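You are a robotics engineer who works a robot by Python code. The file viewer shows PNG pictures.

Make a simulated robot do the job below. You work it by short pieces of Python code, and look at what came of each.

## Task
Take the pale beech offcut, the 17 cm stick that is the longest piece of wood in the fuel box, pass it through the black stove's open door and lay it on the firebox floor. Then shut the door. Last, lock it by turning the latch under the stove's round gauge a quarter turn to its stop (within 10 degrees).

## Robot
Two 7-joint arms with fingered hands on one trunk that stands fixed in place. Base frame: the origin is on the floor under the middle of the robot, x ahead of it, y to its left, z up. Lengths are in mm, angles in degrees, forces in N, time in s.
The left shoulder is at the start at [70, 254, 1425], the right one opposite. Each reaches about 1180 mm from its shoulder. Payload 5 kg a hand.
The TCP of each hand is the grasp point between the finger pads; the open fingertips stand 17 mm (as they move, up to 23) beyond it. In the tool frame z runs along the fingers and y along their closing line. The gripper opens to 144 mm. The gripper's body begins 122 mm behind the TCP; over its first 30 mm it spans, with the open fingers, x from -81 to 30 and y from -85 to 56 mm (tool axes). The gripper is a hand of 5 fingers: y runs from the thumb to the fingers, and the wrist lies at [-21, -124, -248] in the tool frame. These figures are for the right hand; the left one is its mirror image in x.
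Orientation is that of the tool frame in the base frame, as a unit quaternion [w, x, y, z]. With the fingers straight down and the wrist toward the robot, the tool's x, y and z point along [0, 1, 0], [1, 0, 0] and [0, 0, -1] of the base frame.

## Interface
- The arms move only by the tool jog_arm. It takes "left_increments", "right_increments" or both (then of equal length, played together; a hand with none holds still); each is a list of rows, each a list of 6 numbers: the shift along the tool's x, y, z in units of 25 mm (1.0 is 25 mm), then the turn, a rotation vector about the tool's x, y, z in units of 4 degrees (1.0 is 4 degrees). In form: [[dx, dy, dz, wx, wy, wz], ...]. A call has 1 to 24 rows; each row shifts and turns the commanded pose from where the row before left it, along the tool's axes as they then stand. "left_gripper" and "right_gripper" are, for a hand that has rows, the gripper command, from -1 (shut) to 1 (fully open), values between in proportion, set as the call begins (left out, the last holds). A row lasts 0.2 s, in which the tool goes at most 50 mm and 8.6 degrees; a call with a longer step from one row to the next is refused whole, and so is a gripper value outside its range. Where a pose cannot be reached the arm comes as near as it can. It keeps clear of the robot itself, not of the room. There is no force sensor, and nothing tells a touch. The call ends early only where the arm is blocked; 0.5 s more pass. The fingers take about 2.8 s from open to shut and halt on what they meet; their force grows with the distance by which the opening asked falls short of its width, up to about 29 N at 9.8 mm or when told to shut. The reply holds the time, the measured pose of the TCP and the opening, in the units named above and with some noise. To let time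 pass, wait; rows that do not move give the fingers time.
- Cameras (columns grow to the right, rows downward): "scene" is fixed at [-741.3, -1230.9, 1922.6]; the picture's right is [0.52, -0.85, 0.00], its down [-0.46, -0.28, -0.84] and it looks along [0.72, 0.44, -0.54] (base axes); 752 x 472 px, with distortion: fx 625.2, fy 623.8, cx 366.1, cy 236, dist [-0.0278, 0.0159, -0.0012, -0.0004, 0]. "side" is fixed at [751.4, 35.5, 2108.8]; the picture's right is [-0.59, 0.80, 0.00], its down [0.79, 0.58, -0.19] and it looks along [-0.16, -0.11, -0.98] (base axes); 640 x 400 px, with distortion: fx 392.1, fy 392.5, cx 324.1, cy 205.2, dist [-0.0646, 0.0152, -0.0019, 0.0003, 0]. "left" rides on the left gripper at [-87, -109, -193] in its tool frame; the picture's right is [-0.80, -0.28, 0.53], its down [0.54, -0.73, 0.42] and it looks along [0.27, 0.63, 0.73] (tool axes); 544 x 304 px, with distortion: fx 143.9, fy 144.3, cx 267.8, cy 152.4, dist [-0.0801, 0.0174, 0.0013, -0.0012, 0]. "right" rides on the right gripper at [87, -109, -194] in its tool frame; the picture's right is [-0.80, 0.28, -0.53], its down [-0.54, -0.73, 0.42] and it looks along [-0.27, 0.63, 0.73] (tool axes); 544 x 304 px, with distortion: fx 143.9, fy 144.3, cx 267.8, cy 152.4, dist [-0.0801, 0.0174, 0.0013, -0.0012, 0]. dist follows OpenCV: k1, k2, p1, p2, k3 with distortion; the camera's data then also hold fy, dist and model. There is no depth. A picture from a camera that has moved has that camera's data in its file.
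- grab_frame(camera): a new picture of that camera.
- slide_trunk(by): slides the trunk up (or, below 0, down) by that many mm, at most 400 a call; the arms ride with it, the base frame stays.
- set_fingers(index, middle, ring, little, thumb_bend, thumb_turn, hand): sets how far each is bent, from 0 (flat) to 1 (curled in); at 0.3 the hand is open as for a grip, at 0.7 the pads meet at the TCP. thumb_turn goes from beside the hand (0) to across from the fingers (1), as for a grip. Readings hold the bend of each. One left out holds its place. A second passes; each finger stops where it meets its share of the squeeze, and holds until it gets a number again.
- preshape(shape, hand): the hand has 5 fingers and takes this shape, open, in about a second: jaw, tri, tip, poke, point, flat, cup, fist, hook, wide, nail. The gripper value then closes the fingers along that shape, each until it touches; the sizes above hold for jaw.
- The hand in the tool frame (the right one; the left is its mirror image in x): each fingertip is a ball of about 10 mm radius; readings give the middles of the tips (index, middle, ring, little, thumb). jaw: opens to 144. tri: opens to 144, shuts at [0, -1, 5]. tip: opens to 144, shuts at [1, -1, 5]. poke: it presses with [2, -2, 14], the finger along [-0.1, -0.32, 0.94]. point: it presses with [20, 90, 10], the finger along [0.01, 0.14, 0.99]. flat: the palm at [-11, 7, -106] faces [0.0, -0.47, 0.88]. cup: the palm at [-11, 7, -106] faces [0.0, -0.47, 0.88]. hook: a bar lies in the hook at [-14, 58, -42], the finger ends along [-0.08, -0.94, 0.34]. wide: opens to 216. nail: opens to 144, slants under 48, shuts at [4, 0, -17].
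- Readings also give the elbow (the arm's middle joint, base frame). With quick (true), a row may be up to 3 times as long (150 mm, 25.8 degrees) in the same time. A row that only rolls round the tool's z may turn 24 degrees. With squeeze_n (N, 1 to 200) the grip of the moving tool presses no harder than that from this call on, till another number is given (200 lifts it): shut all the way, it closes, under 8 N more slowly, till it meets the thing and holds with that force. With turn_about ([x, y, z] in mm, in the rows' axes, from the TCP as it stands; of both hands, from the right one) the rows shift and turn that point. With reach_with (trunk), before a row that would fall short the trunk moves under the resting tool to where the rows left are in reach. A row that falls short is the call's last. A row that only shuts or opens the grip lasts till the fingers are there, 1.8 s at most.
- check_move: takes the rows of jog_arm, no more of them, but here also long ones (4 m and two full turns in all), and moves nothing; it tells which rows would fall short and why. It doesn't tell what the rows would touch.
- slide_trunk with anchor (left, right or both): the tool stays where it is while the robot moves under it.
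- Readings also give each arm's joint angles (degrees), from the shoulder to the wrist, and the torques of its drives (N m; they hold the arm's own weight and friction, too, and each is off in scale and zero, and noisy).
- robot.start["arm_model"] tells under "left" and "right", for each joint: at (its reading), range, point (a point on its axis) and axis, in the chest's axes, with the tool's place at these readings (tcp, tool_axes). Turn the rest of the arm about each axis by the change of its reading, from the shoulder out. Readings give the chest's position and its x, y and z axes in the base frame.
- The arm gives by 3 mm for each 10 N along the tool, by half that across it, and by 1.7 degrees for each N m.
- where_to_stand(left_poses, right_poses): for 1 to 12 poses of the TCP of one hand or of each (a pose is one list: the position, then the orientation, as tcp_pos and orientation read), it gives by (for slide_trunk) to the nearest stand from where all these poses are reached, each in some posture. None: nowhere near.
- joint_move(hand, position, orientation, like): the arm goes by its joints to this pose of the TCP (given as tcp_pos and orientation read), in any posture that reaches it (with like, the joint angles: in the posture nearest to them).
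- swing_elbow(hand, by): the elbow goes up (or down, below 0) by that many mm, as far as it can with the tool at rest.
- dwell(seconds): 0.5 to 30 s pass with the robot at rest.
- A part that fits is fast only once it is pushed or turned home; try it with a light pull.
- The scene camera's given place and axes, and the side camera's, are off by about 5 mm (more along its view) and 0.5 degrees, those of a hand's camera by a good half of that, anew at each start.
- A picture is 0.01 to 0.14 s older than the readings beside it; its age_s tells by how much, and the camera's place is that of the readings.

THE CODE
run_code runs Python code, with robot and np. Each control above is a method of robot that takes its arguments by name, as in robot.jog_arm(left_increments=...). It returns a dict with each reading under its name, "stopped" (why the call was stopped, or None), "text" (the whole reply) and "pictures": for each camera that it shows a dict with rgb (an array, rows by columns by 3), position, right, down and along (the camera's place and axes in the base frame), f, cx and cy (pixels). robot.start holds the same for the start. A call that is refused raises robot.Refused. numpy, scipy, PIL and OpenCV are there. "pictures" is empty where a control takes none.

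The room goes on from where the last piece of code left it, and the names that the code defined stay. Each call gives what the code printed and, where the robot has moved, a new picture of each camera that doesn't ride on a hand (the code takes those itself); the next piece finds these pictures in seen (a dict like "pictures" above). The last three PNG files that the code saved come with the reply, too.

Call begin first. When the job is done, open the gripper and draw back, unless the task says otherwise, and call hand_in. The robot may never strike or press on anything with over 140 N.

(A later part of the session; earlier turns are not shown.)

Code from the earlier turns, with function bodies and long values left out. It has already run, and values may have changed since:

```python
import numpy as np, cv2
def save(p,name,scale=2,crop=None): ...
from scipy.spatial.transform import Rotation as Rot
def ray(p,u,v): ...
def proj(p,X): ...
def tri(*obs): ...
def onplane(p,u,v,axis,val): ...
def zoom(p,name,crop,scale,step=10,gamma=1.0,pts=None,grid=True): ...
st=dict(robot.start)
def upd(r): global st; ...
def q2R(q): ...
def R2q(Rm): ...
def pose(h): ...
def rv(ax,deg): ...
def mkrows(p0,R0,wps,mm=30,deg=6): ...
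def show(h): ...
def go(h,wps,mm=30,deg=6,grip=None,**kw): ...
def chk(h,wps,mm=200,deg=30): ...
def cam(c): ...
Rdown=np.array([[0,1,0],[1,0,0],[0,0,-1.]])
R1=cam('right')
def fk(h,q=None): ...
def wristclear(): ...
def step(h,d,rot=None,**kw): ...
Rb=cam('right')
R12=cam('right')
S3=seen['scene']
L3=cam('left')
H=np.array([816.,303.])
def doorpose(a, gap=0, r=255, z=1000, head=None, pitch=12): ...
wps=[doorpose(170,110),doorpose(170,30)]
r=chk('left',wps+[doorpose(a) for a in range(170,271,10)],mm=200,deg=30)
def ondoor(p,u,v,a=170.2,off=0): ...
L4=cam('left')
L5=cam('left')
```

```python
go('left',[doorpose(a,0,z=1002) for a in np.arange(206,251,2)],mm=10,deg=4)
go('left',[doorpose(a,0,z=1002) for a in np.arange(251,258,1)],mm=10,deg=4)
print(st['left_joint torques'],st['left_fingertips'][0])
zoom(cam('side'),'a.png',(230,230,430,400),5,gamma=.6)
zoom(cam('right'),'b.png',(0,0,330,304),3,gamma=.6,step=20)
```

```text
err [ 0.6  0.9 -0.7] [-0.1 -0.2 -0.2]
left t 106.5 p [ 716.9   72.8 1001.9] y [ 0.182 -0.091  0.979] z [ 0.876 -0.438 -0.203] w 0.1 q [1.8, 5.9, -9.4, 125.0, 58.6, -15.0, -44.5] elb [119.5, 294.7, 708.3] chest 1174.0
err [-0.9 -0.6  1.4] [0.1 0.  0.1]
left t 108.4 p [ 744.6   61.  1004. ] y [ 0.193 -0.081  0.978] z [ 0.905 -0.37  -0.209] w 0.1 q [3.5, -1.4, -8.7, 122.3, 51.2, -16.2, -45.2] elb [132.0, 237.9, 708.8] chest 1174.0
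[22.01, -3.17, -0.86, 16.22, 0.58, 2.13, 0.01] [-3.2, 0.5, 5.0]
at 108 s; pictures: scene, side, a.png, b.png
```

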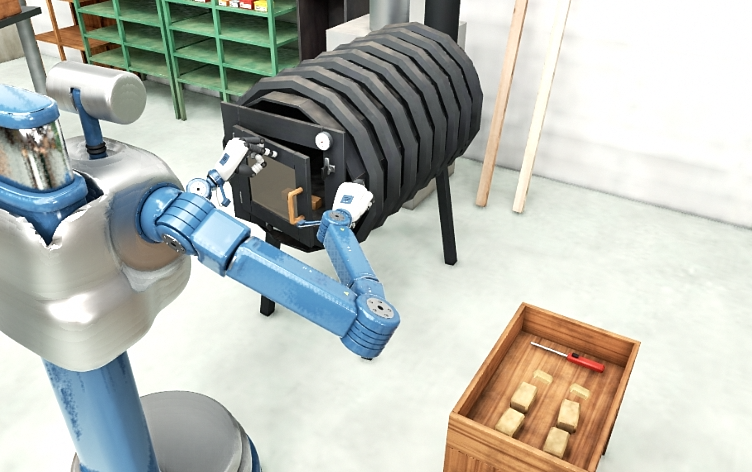

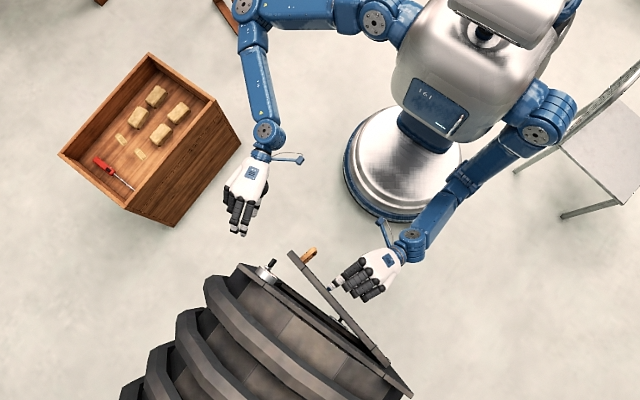

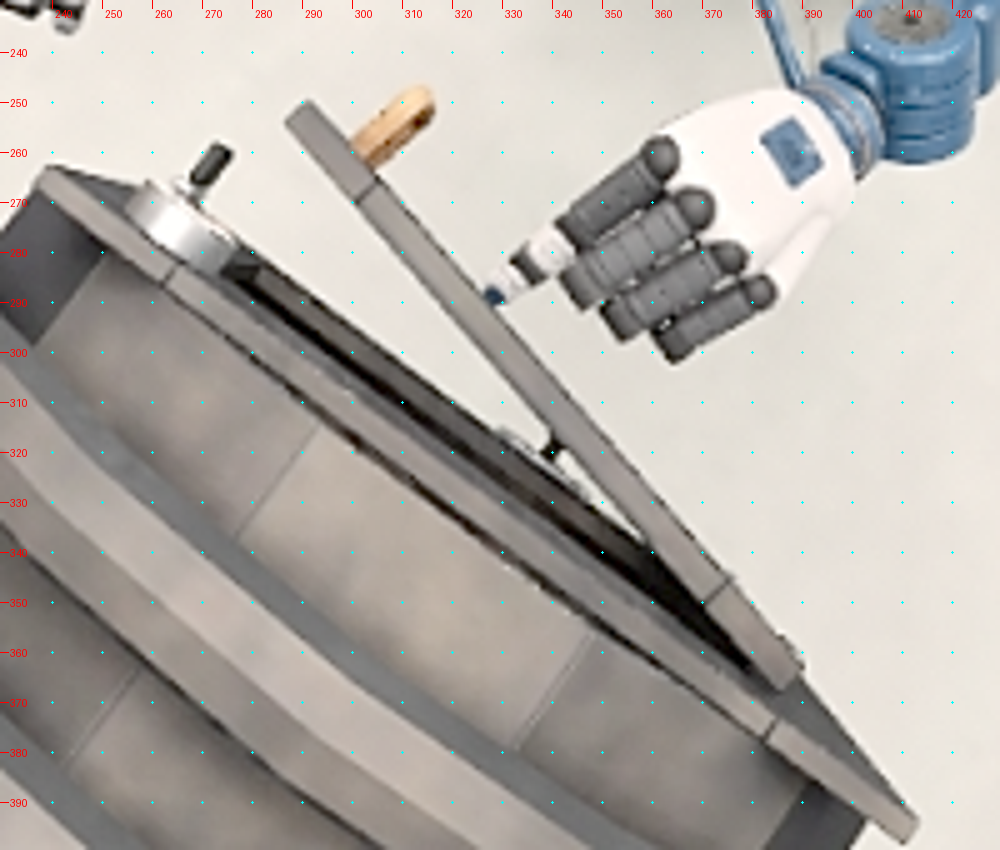

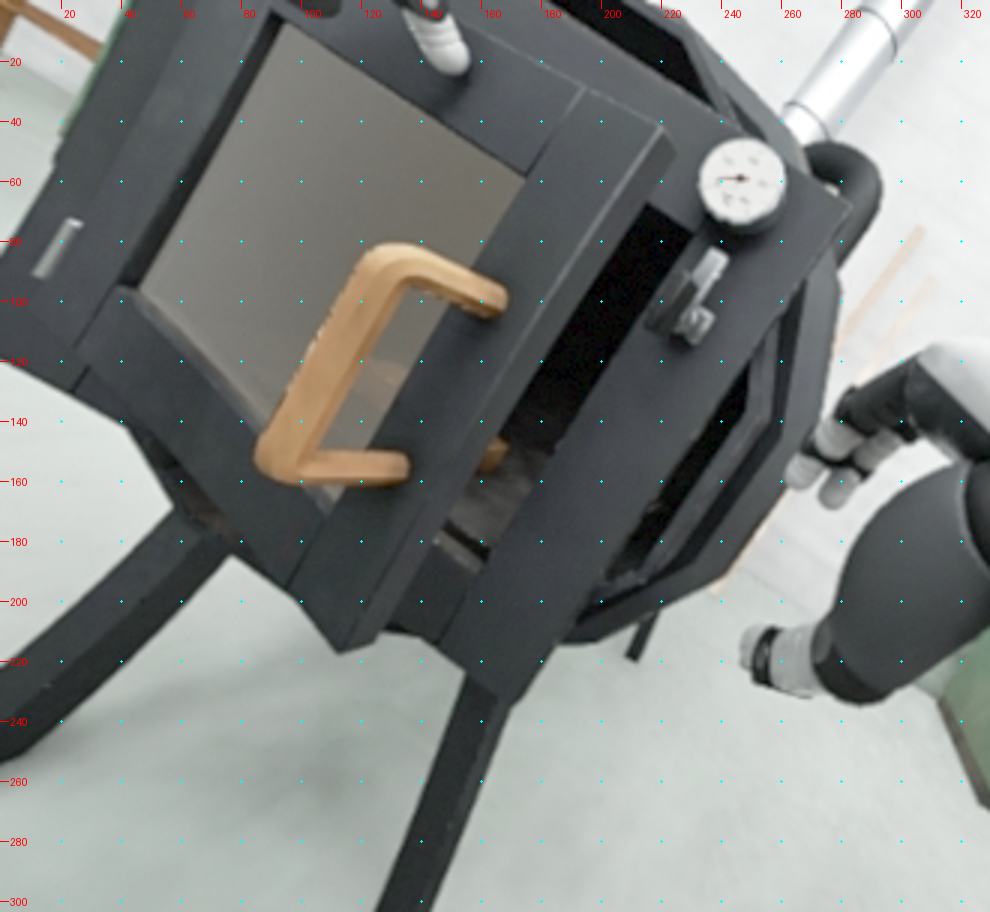

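```python
go('left',[doorpose(a,0,z=1002) for a in np.arange(258,269,1)],mm=10,deg=4)
def tip(h,i=0):
    p,Rm=pose(h);return (p+Rm@np.array(st[h+'_fingertips'][i])).round(1)
t0=np.array(st['left_joint torques']);print(t0,tip('left'))
for i in range(9):
    step('left',[2,0,0])
    t=np.array(st['left_joint torques']);print(i,(t-t0).round(2),tip('left'),st['left_fingertips'][0],st['left_tcp_pos'])
    if t[0]-t0[0]>2.5 and i>0: break
zoom(cam('side'),'a.png',(230,230,430,400),5,gamma=.6)
zoom(cam('right'),'b.png',(100,0,300,240),4.5,gamma=.6,step=20)
```

```text
err [ 0.1  0.7 -0.7] [-0.   0.  -0.2]
left t 111.0 p [ 793.3   53.7 1001.9] y [ 0.2   -0.058  0.978] z [ 0.939 -0.276 -0.208] w 0.1 q [8.0, -3.6, -10.9, 116.2, 29.9, -11.0, -29.1] elb [168.3, 217.8, 717.6] chest 1173.6
[ 2.540e+01 -4.590e+00 -1.110e+00  1.678e+01  3.900e-01  2.670e+00
 -2.000e-02] [ 797.2   49.2 1001.4]
0 [ 0.8   0.54 -0.27  0.5  -0.03 -0.01  0.02] [ 799.7   48.7 1000.8] [-3.2, 0.5, 5.0] [795.8, 53.2, 1001.3]
1 [ 0.74  1.22 -1.26 -0.06 -0.02 -0.11 -0.2 ] [ 801.2   48.  1000.8] [-3.2, 0.5, 5.0] [797.3, 52.5, 1001.3]
2 [ 2.35  2.41  0.97 -0.46 -0.27  0.05 -0.18] [ 800.6   48.3 1000.3] [-3.6, -1.9, 4.4] [797.9, 52.9, 1003.1]
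3 [ 1.86  1.13  1.33 -1.9  -0.25 -0.23 -0.29] [ 801.1   47.6 1000.9] [-4.5, -2.0, 4.1] [798.9, 52.9, 1003.7]
4 [ 2.52  3.9   2.54 -3.42 -0.39 -0.58 -0.6 ] [801.6  48.7 999.3] [-3.7, -3.0, 3.0] [800.4, 52.9, 1002.8]
at 114 s; pictures: scene, side, a.png, b.png
```

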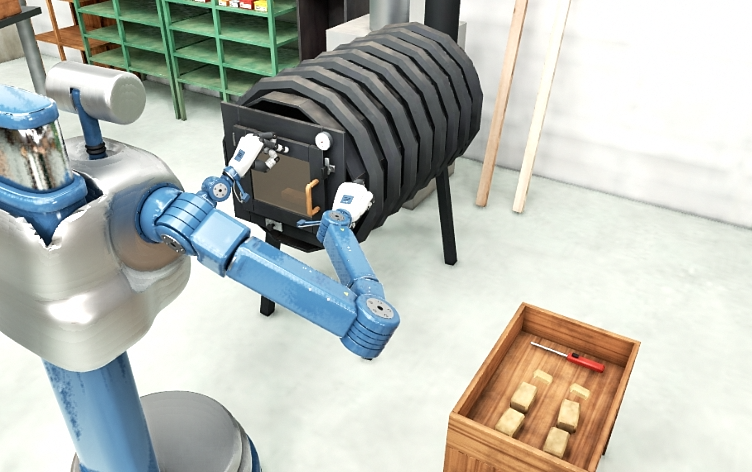

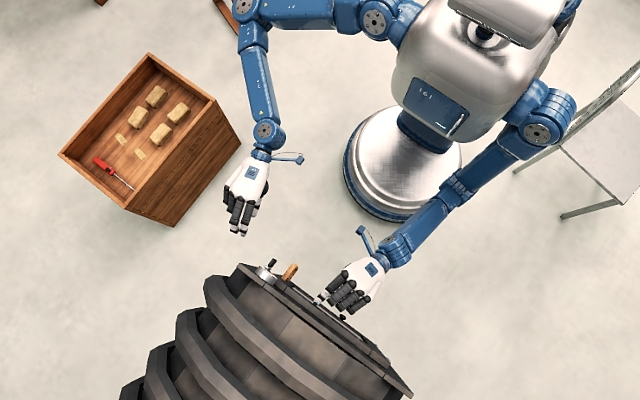

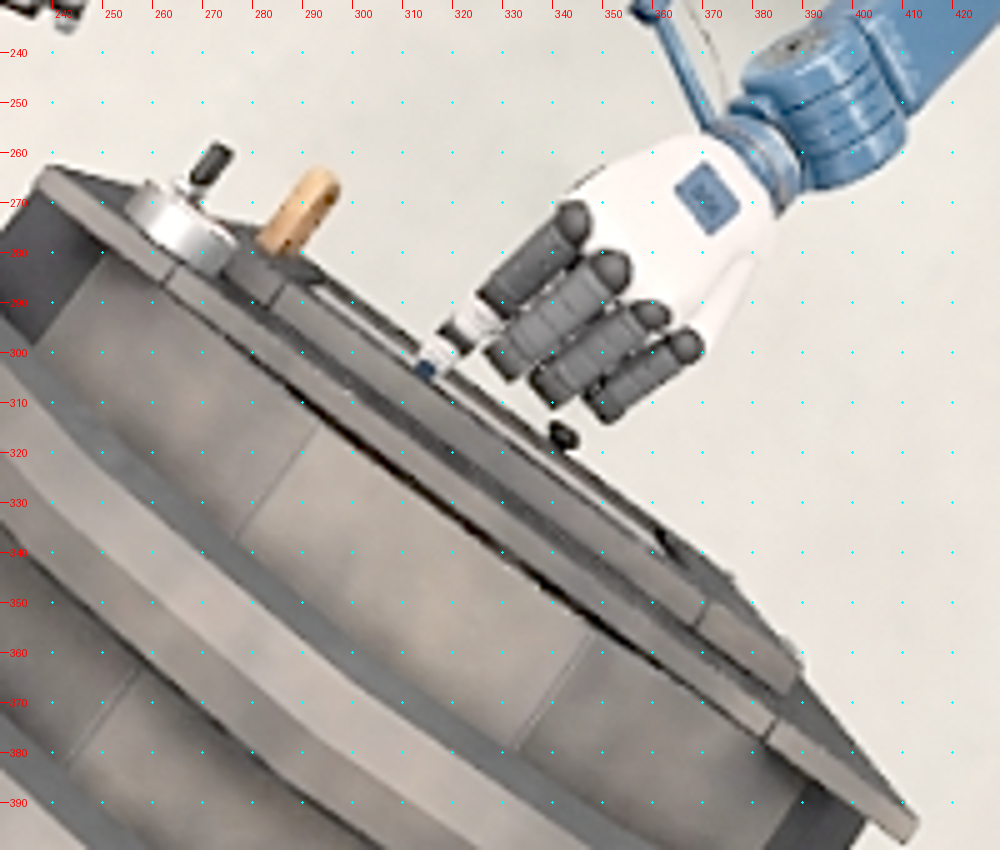

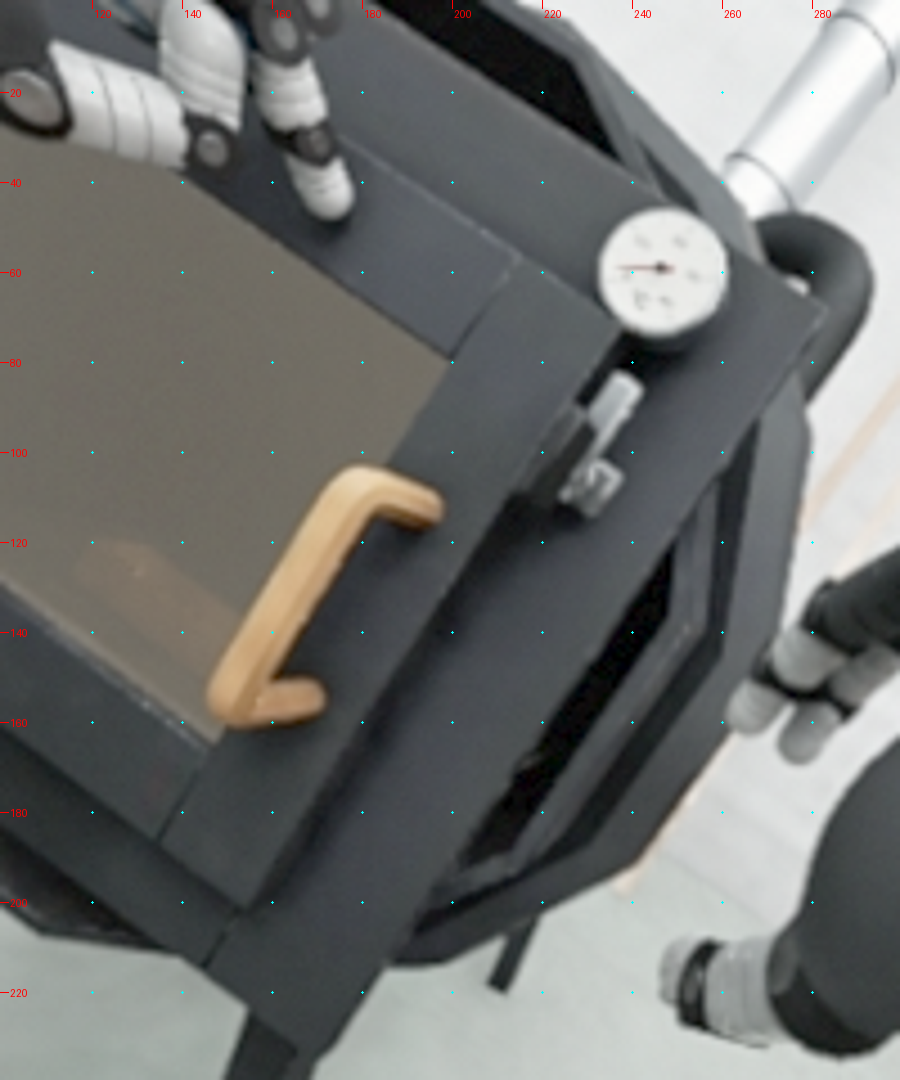

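```python
Dp=cam('side');Rpress=cam('right')
upd(robot.jog_arm(left_increments=[[0,0,-0.15,0,0,0]]*4+[[0,0,-0.5,0,0,0]]*3))
upd(robot.dwell(seconds=1.5))
Dr=cam('side');Rrel=cam('right')
for uv in [(287,286.3),(372,350)]: print('door',onplane(Dp,*uv,2,1030))
for uv in [(264.5,282.5),(385.5,373.3),(239,263),(413.5,394)]: print('plate',onplane(Dp,*uv,2,1100))
zoom(Dp,'a.png',(250,250,330,320),10,gamma=.6)
zoom(Dr,'b.png',(250,250,330,320),10,gamma=.6)
zoom(Rrel,'c.png',(100,0,300,240),4.5,gamma=.6,step=20)
```

```text
door [ 819.7  -38.9 1030. ]
door [ 818.7  242.3 1030. ]
plate [ 841.9  -85.6 1100. ]
plate [ 839.9  287.8 1100. ]
plate [ 842.2 -168.4 1100. ]
plate [ 839.5  371.4 1100. ]
at 117 s; pictures: scene, side, a.png, b.png, c.png
```

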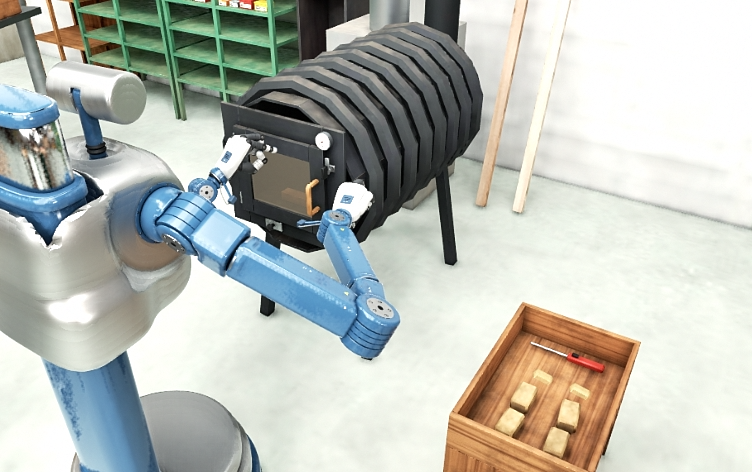

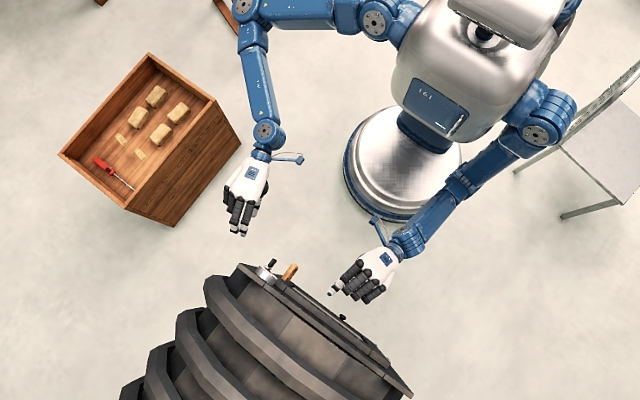

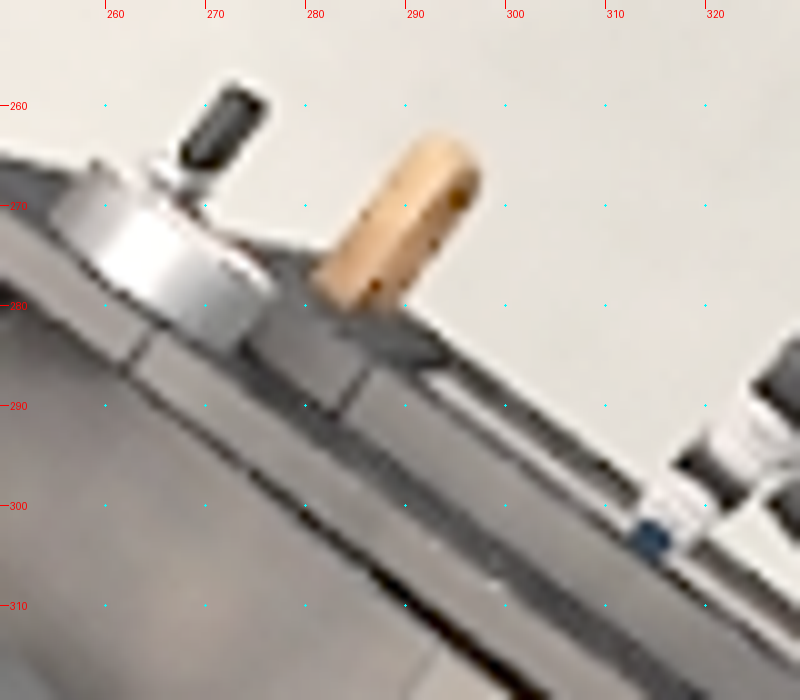

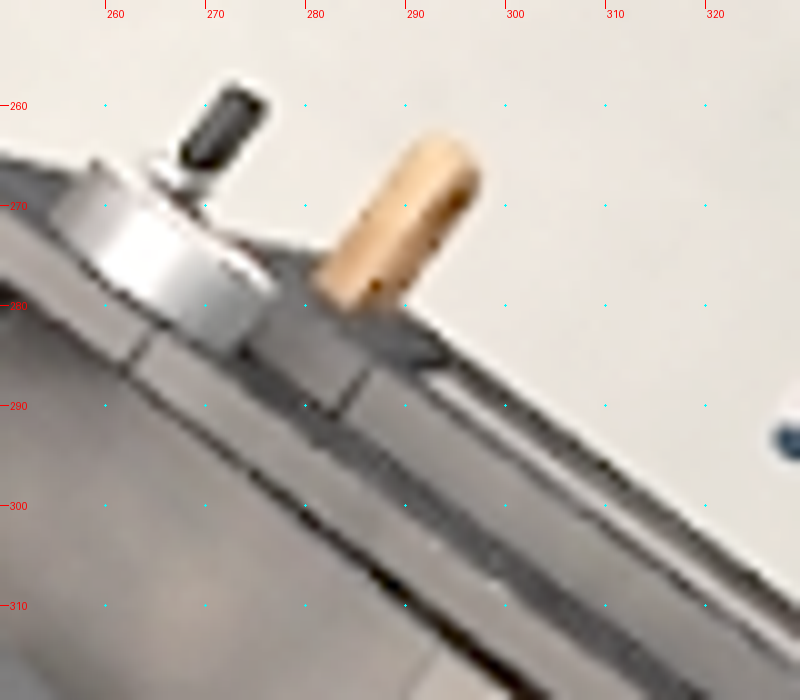

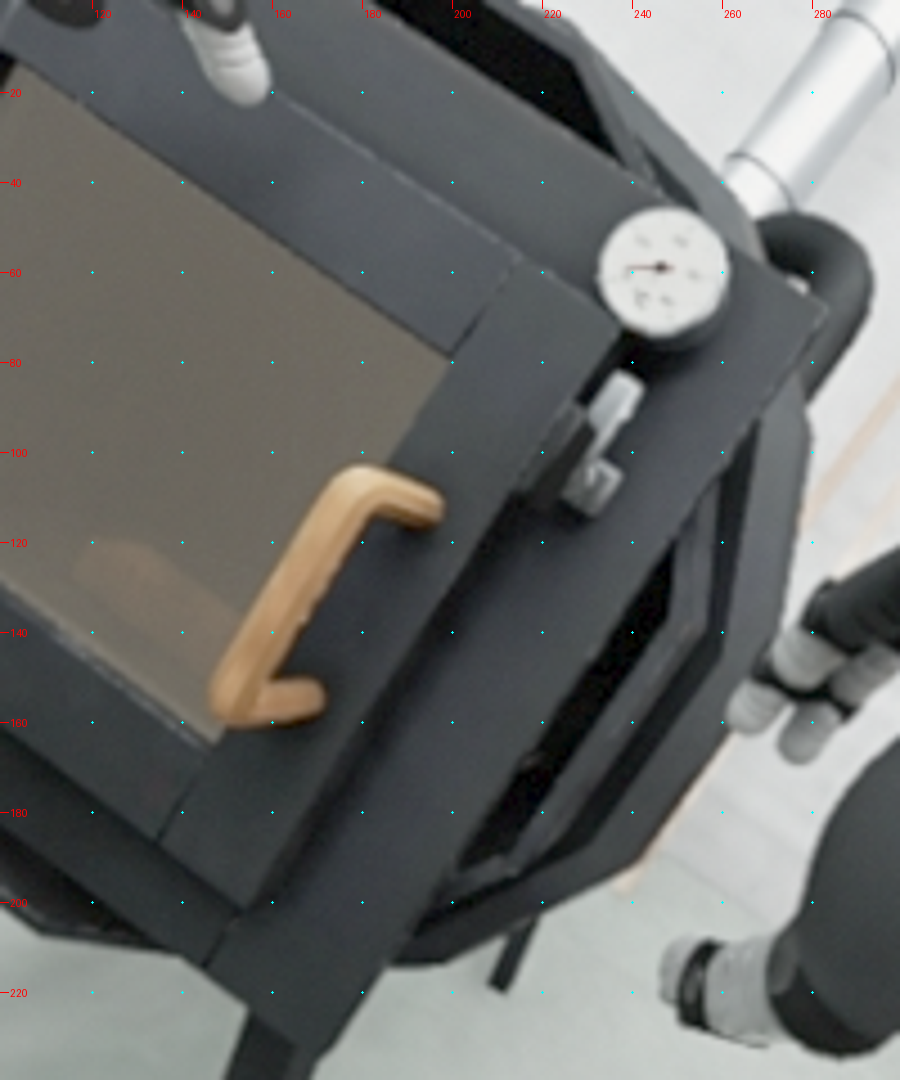

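```python
pl,Rl=pose('left')
go('left',[([690,200,1010],rv('z',10)@Rl),([600,450,1020],rv('z',15)@rv('y',-50)@Rdown)],mm=25,deg=4)
Rk=np.array([[0,0,1],[0,-1,0],[1,0,0.]])   # x up, y to the right, z ahead
print(np.linalg.det(Rk))
K=np.array([790,-118,962.])
wps=[([690,-220,920],rv('x',-45)@Rk),([700,-118,962],Rk)]
r=chk('right',wps+[(K,Rk)]+[(K,rv('x',-a)@Rk) for a in (30,60,90,105)],mm=200,deg=30)
```

```text
err [  48.1 -127.9   -4.6] [  0.8 -14.6 -10.8]
left t 120.1 p [ 648.1  322.1 1015.4] y [0.427 0.055 0.903] z [ 0.902  0.05  -0.429] w 0.1 q [-5.7, 4.3, 10.9, 144.2, 8.0, -37.3, 1.7] elb [58.3, 294.8, 707.0] chest 1173.4
1.0
every row is in reach
right fingertips at the last pose, as now bent (base frame): [[795.0, -91.0, 1006.0], [794.0, -114.0, 1014.0], [711.0, -153.0, 961.0], [701.0, -169.0, 965.0], [793.0, -129.0, 913.0]]
at 120 s; pictures: scene, side
```

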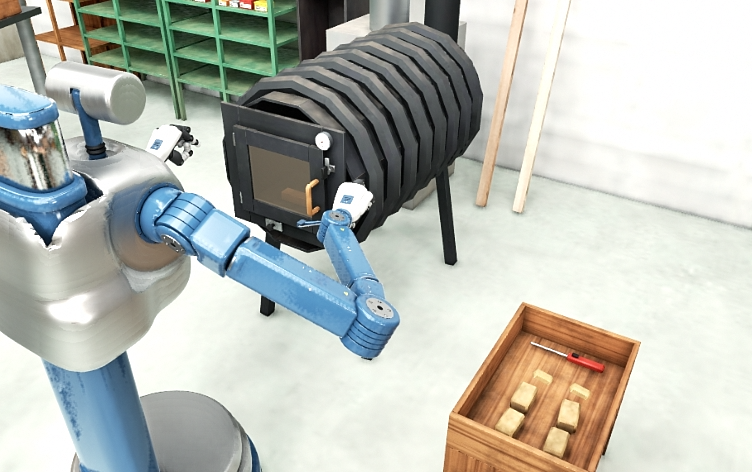

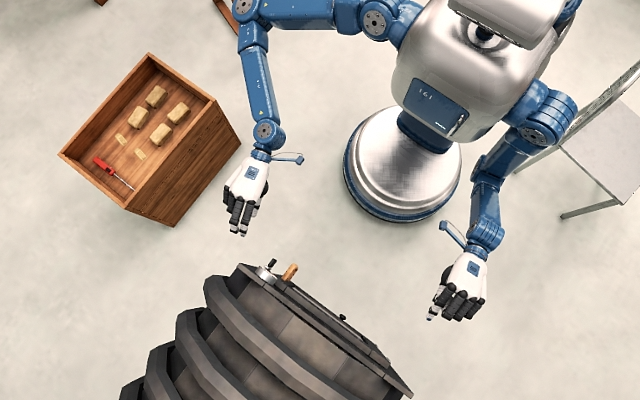

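```python
pl,Rl=pose('left')
go('left',[([690,480,1010],Rl)],mm=25)
go('right',wps,mm=20,deg=4)
r=upd(robot.jog_arm(right_increments=[[0]*6],right_gripper=-0.35));print(r['right_gripper_width'],r['right_fingertips'])
Q1=cam('right')
go('right',[([740,-150,920],Rk)],mm=15)
Q2=cam('right')
for n,Q in (('a.png',Q1),('b.png',Q2)):
    u,v=proj(Q,[800,-118,970])[0].astype(int);print(Q['position'])
    zoom(Q,n,(u-45,v-45,u+45,v+45),11,gamma=.55,step=5)
```

```text
err [-1.4 -3.1 -2.1] [0. 0. 0.]
left t 122.6 p [ 688.6  476.9 1007.9] y [0.427 0.055 0.903] z [ 0.902  0.05  -0.429] w 0.1 q [-7.3, 25.8, 22.4, 130.7, 21.3, -27.0, 12.4] elb [50.4, 470.1, 761.3] chest 1173.2
err [-3.2  0.   1.1] [-0.2 -0.2  0. ]
right t 130.2 p [ 696.8 -118.   963.1] y [-0.    -1.     0.003] z [1.    0.    0.004] w 77.6 q [9.9, 2.5, -39.4, 120.0, -75.3, -82.9, 144.2] elb [176.4, -254.0, 714.6] chest 1173.8
46.8 [[12.4, 33.3, 5.7], [-11.6, 32.3, 6.2], [-34.5, -9.6, -78.6], [-52.5, -11.1, -88.2], [0.1, -33.4, 4.2]]
err [ 2.4 -1.4 -1.6] [-0.1  0.2  0.1]
right t 133.8 p [ 742.4 -151.4  918.4] y [ 0.001 -1.     0.001] z [ 1.     0.001 -0.003] w 46.8 q [12.8, 8.2, -38.2, 113.8, -69.7, -82.2, 151.7] elb [199.4, -298.6, 723.3] chest 1173.5
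[ 501.9   -8.  1050. ]
[ 550.4  -40.9 1006.6]
at 134 s; pictures: scene, side, a.png, b.png
```

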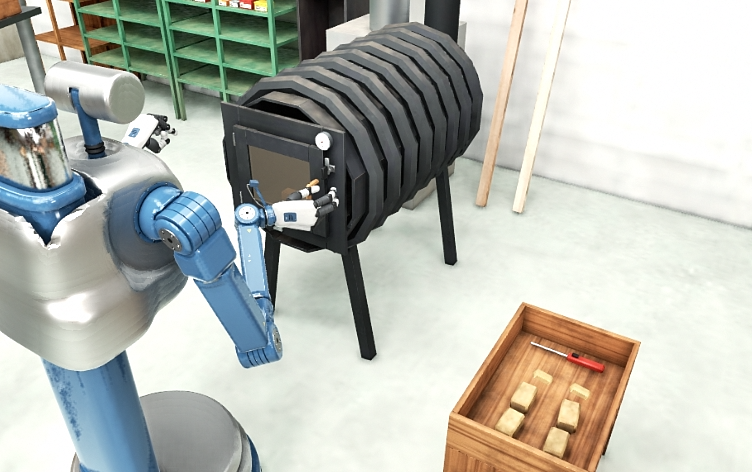

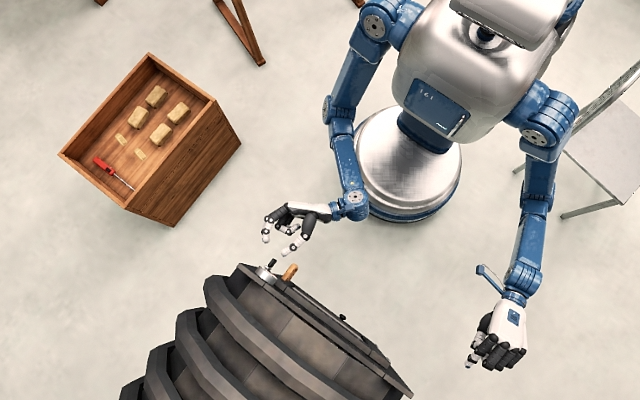

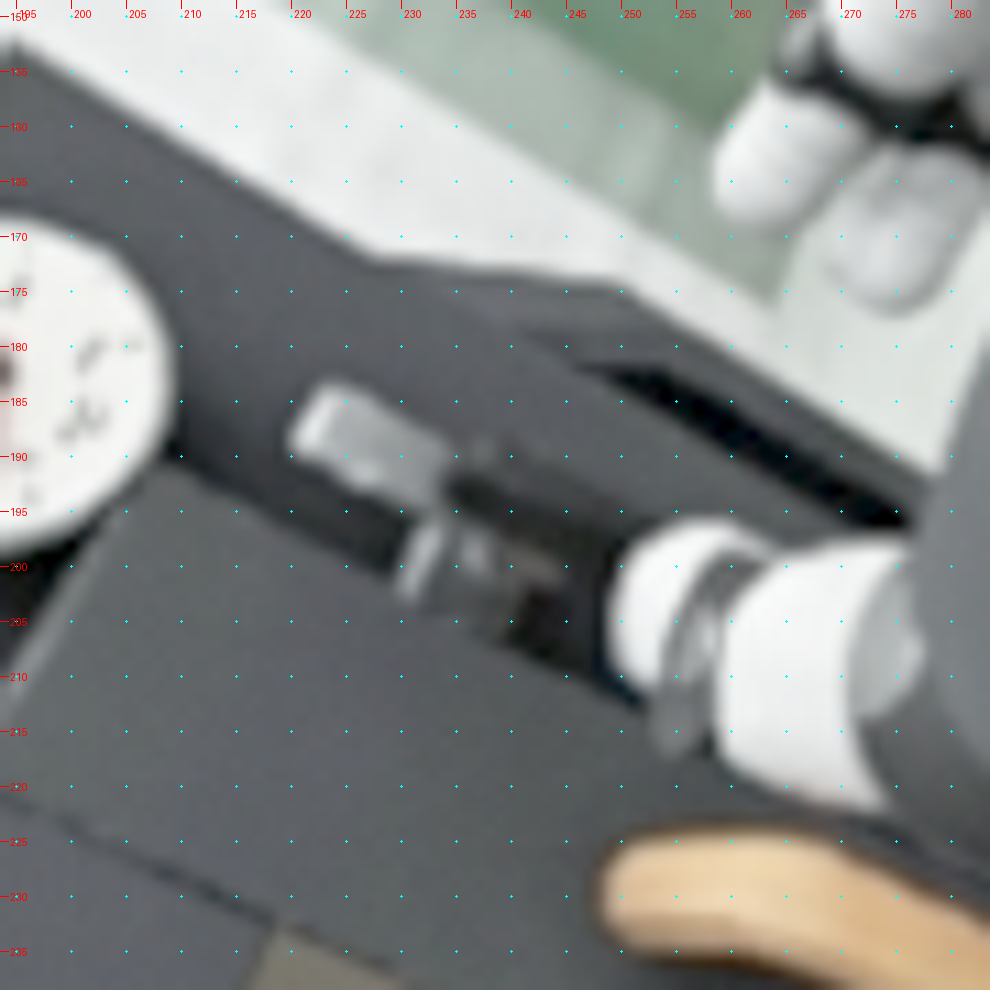

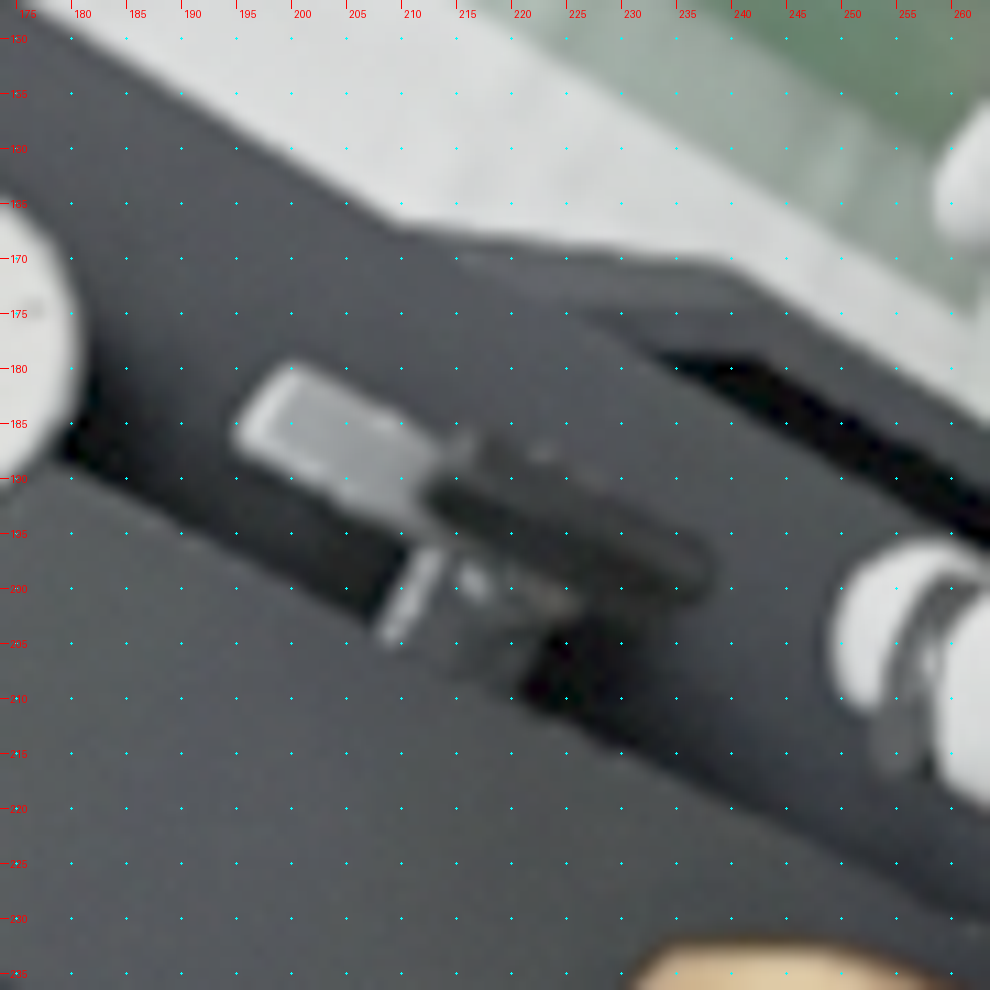

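```python
print('bar top',tri((Q1,222,186),(Q2,197.7,183),(R12,240.2,85.3),(R1,236,84)))
print('gauge',tri((Q1,193.5,182.5),(R12,247,59.5),(R1,242,59),(Rb,448.5,86)))
print('front top',tri((Q2,218,188),(R12,227.5,90),(Dr,274.3,259)))
print('front bot',tri((Q2,237,197),(R12,215.5,108)))
for x in (778,783,788): print(x,onplane(Q2,218,188,0,x),onplane(Q2,237,197,0,x),onplane(R12,227.5,90,0,x),onplane(R12,215.5,108,0,x))
print('side',onplane(Dr,274.3,259,2,985),onplane(Dr,269,266,2,985),onplane(Dr,272.3,258,2,985),onplane(Dr,276.3,260.5,2,985))
print('base plate',onplane(R12,238,106,0,836),onplane(R12,231.5,114.5,0,836),onplane(Q2,208.5,205,0,836))
def box(c,h): return [np.array(c)+np.array([a,b,d])*h for a in(-1,1) for b in(-1,1) for d in(-1,1)]
pts=box([793,-117,963],[12,5,22])
for n,Q in (('a.png',R12),('b.png',Q2)):
    u,v=proj(Q,[800,-118,970])[0].astype(int)
    zoom(Q,n,(u-30,v-30,u+30,v+30),14,gamma=.45,step=5,pts=pts)
zoom(Rb,'c.png',(380,100,450,170),12,gamma=.5,step=5,pts=pts)
```

```text
bar top (array([ 809.5, -118.6, 1008.7]), [0.8, 0.6, 0.5, 0.3])
gauge (array([ 809.7,  -98.8, 1060.7]), [2.4, 0.3, 0.8, 1.8])
front top (array([ 781.6, -117.1,  980.1]), [2.5, 3.1, 2.1])
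front bot (array([ 775.8, -118. ,  943.1]), [1.7, 1.7])
778 [ 778.  -117.1  978.2] [ 778.  -119.1  944.2] [ 778.  -116.1  981.8] [ 778.  -116.3  941.4]
783 [ 783.  -118.7  977.6] [ 783.  -120.8  942.9] [ 783.  -113.8  982.4] [ 783.  -114.   941.2]
788 [ 788.  -120.4  977. ] [ 788.  -122.5  941.5] [ 788.  -111.5  983. ] [ 788.  -111.7  941. ]
side [ 783.3 -117.6  985. ] [ 808.  -117.6  985. ] [ 784.5 -123.9  985. ] [ 783.3 -110.4  985. ]
base plate [ 836.  -130.2  972.5] [ 836.  -128.8  948.3] [ 836.  -100.9  971.1]
at 134 s; pictures: a.png, b.png, c.png
```

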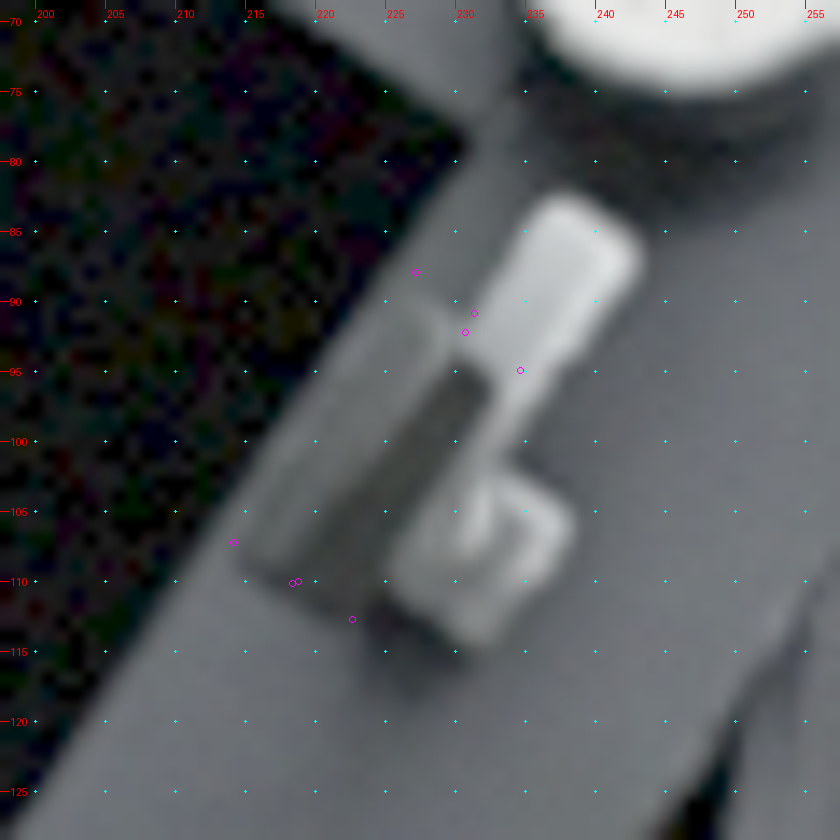

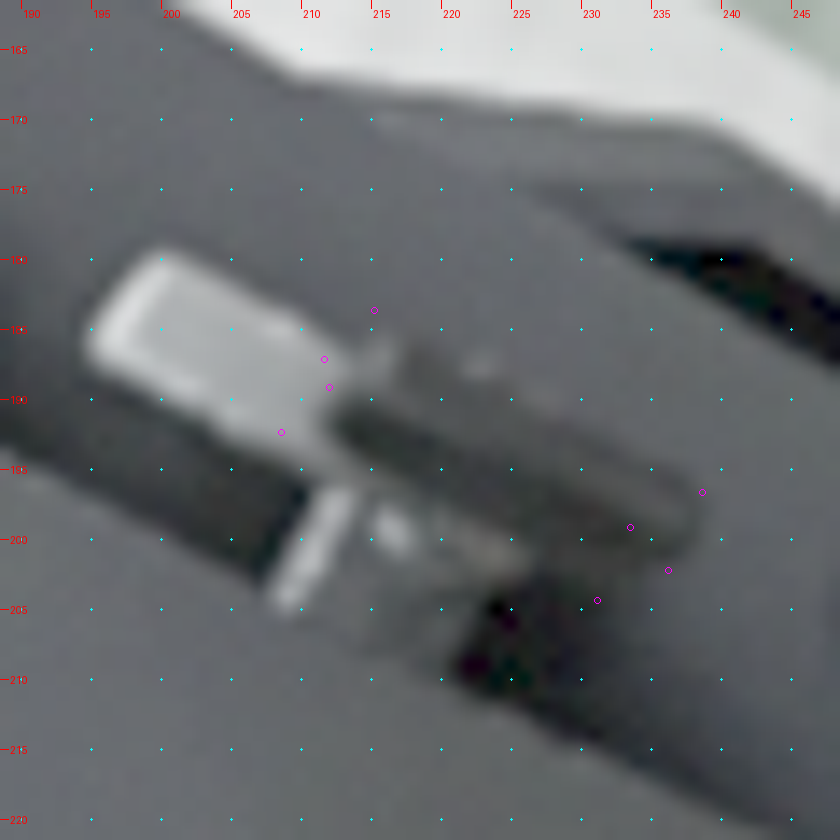

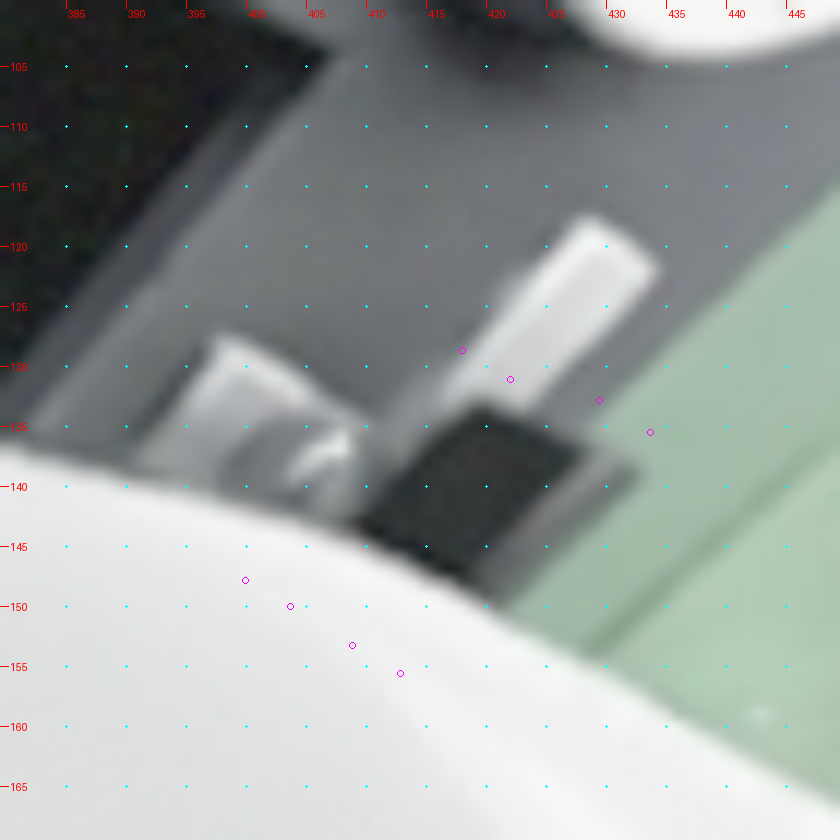

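```python
r=upd(robot.jog_arm(right_increments=[[0]*6],right_gripper=-0.5));print(r['right_gripper_width'],r['right_fingertips'])
go('right',[([735,-135,950],Rk),([745,-118,960],Rk)],mm=12)
Q3=cam('right')
go('right',[([783,-118,960],Rk)],mm=6)
print([tip('right',i) for i in (0,1,4)],st['right_joint torques'])
Q4=cam('right')
pts=box([789.5,-117,960],[11.5,5.5,20])
zoom(Q3,'a.png',(200,145,300,235),8,gamma=.5,step=10,pts=pts)
zoom(Q4,'b.png',(200,145,300,235),8,gamma=.5,step=10,pts=pts)
zoom(cam('side'),'c.png',(240,220,320,295),10,gamma=.6)
```

```text
33.4 [[11.4, 27.2, 6.0], [-12.8, 27.7, 5.2], [-34.5, -9.6, -78.6], [-51.6, -11.9, -88.1], [-0.7, -27.3, 5.2]]
err [0.5 0.5 0.6] [0. 0. 0.]
right t 136.6 p [ 745.5 -117.5  960.6] y [ 0. -1.  0.] z [1. 0. 0.] w 35.2 q [16.1, 4.0, -39.5, 114.3, -70.7, -84.6, 146.8] elb [227.4, -263.7, 732.7] chest 1174.2
err [-1.4  0.2 -0.2] [0. 0. 0.]
right t 138.5 p [ 781.6 -117.8  959.8] y [ 0. -1.  0.] z [1. 0. 0.] w 35.2 q [19.2, 3.3, -38.0, 109.6, -68.9, -82.9, 148.2] elb [248.7, -258.1, 743.6] chest 1174.7
[array([ 787. , -144.9,  972. ]), array([ 787.5, -146.1,  947.7]), array([785.9, -89.2, 960.1])] [25.51, -7.73, 3.79, 15.07, -3.32, 1.37, -0.29]
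at 139 s; pictures: scene, side, a.png, b.png, c.png
```

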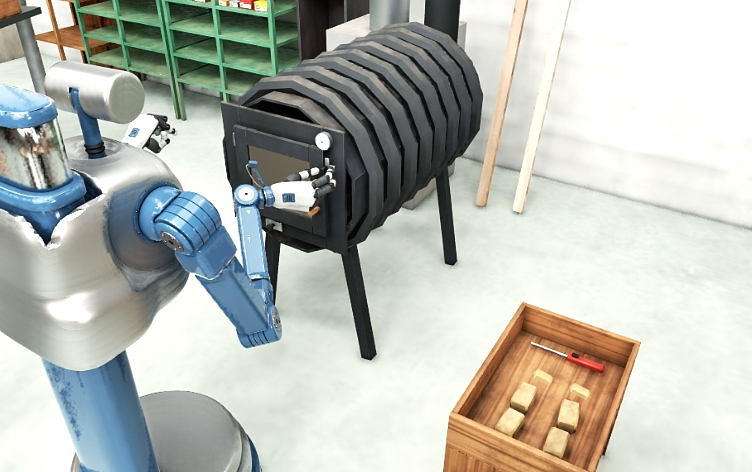

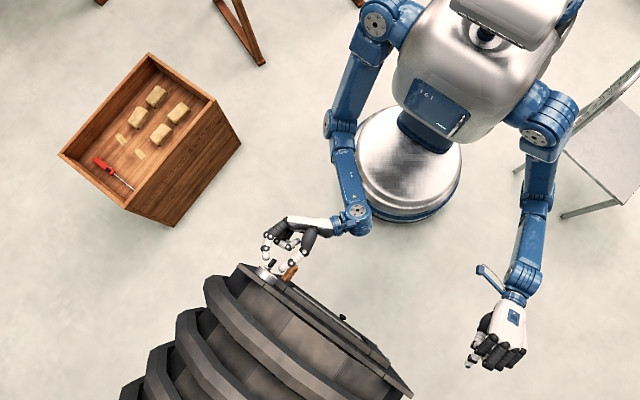

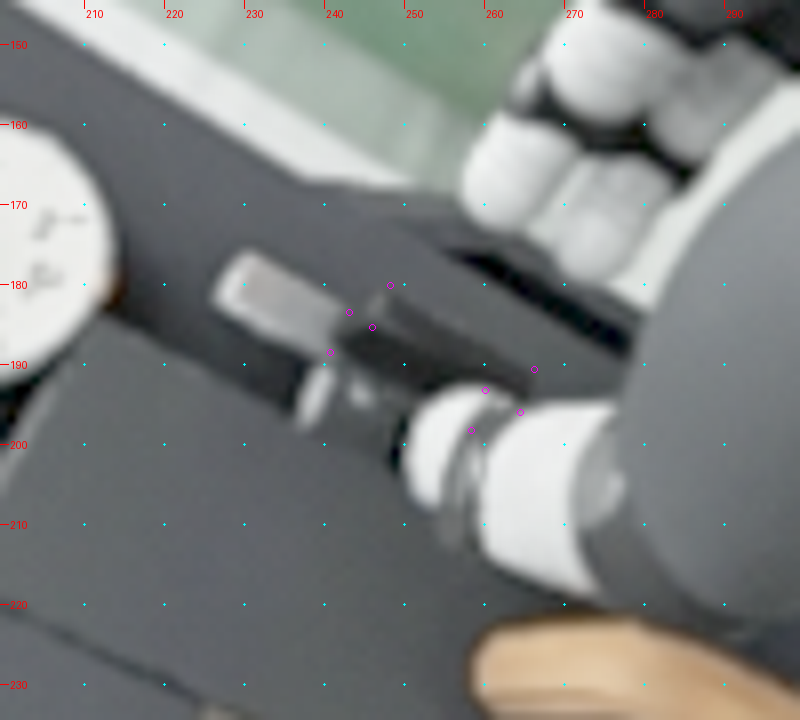

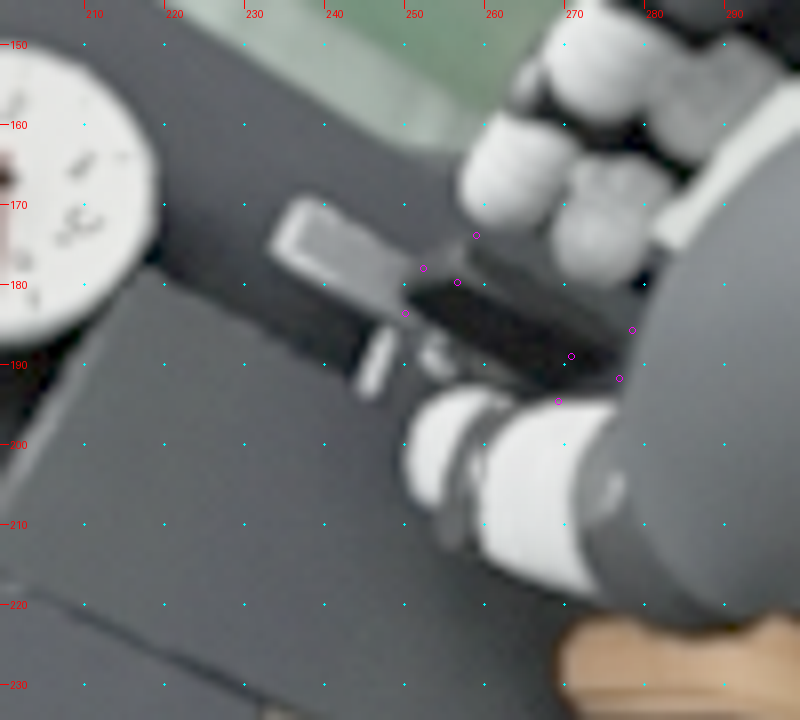

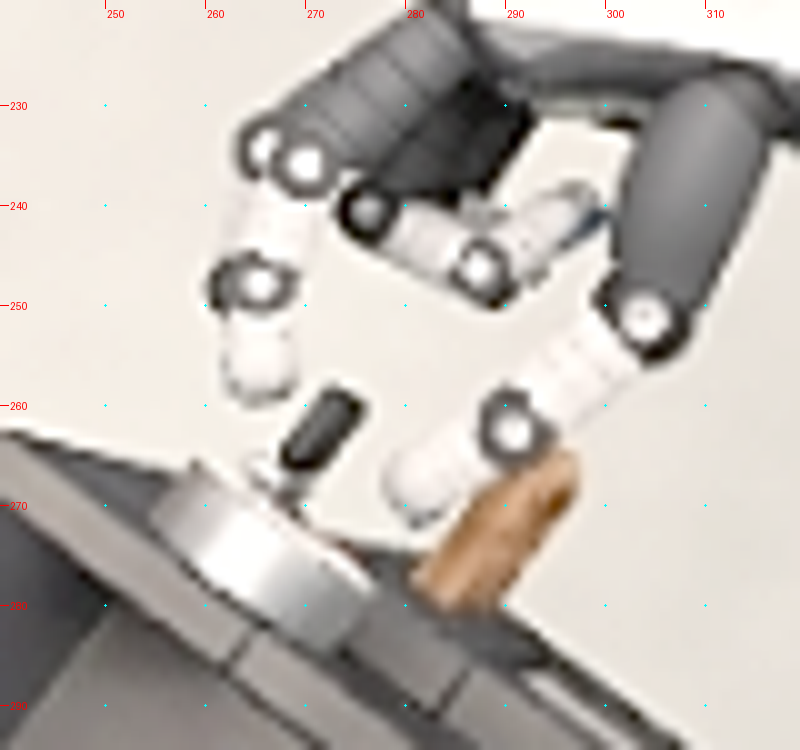

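```python
step('right',[2,0.5,0])
r=upd(robot.jog_arm(right_increments=[[0]*6],right_gripper=-1))
r=upd(robot.dwell(seconds=0.6))
def rep():
    p,Rm=pose('right');w=np.degrees(Rot.from_matrix(Rm@Rk.T).as_rotvec()).round(1)
    print(p,w,st['right_gripper_width'],st['right_joint torques'],[st['right_fingertips'][i] for i in (0,1,4)])
rep()
for i in range(3):
    r=upd(robot.jog_arm(right_increments=[[0,0,0,0,0,-2.5/4]]*4));rep()
Q5=cam('right')
zoom(Q5,'b.png',(190,120,320,250),7,gamma=.5,step=10)
zoom(cam('side'),'c.png',(240,220,320,295),10,gamma=.6)
```

```text
[ 783.8 -118.1  960.1] [ 0.2 -0.  -0.2] 5.1 [26.32, -8.97, 2.74, 15.74, -3.29, 1.92, -0.47] [[12.2, 14.4, 6.0], [-12.4, 13.8, 5.2], [1.2, -10.9, 4.2]]
[ 783.9 -118.2  959.7] [-9.5 -0.2 -0.1] 5.1 [27.06, -7.78, 3.03, 16.51, -3.22, 2.34, -0.37] [[12.2, 14.4, 6.0], [-12.4, 13.8, 5.2], [1.2, -10.9, 4.2]]
[ 783.9 -118.4  959.6] [-19.5   0.    0.1] 5.1 [29.51, -7.93, 4.59, 16.99, -3.79, 2.21, -0.17] [[12.2, 14.4, 6.0], [-12.4, 13.8, 5.2], [1.2, -10.9, 4.2]]
[ 785.  -118.7  958.6] [-29.3  -0.2  -0.2] 5.2 [26.8, -6.3, 5.35, 15.75, -3.06, 1.61, -0.28] [[12.0, 14.6, 5.2], [-11.8, 12.6, 5.0], [1.2, -10.9, 4.2]]
at 145 s; pictures: scene, side, b.png, c.png
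```

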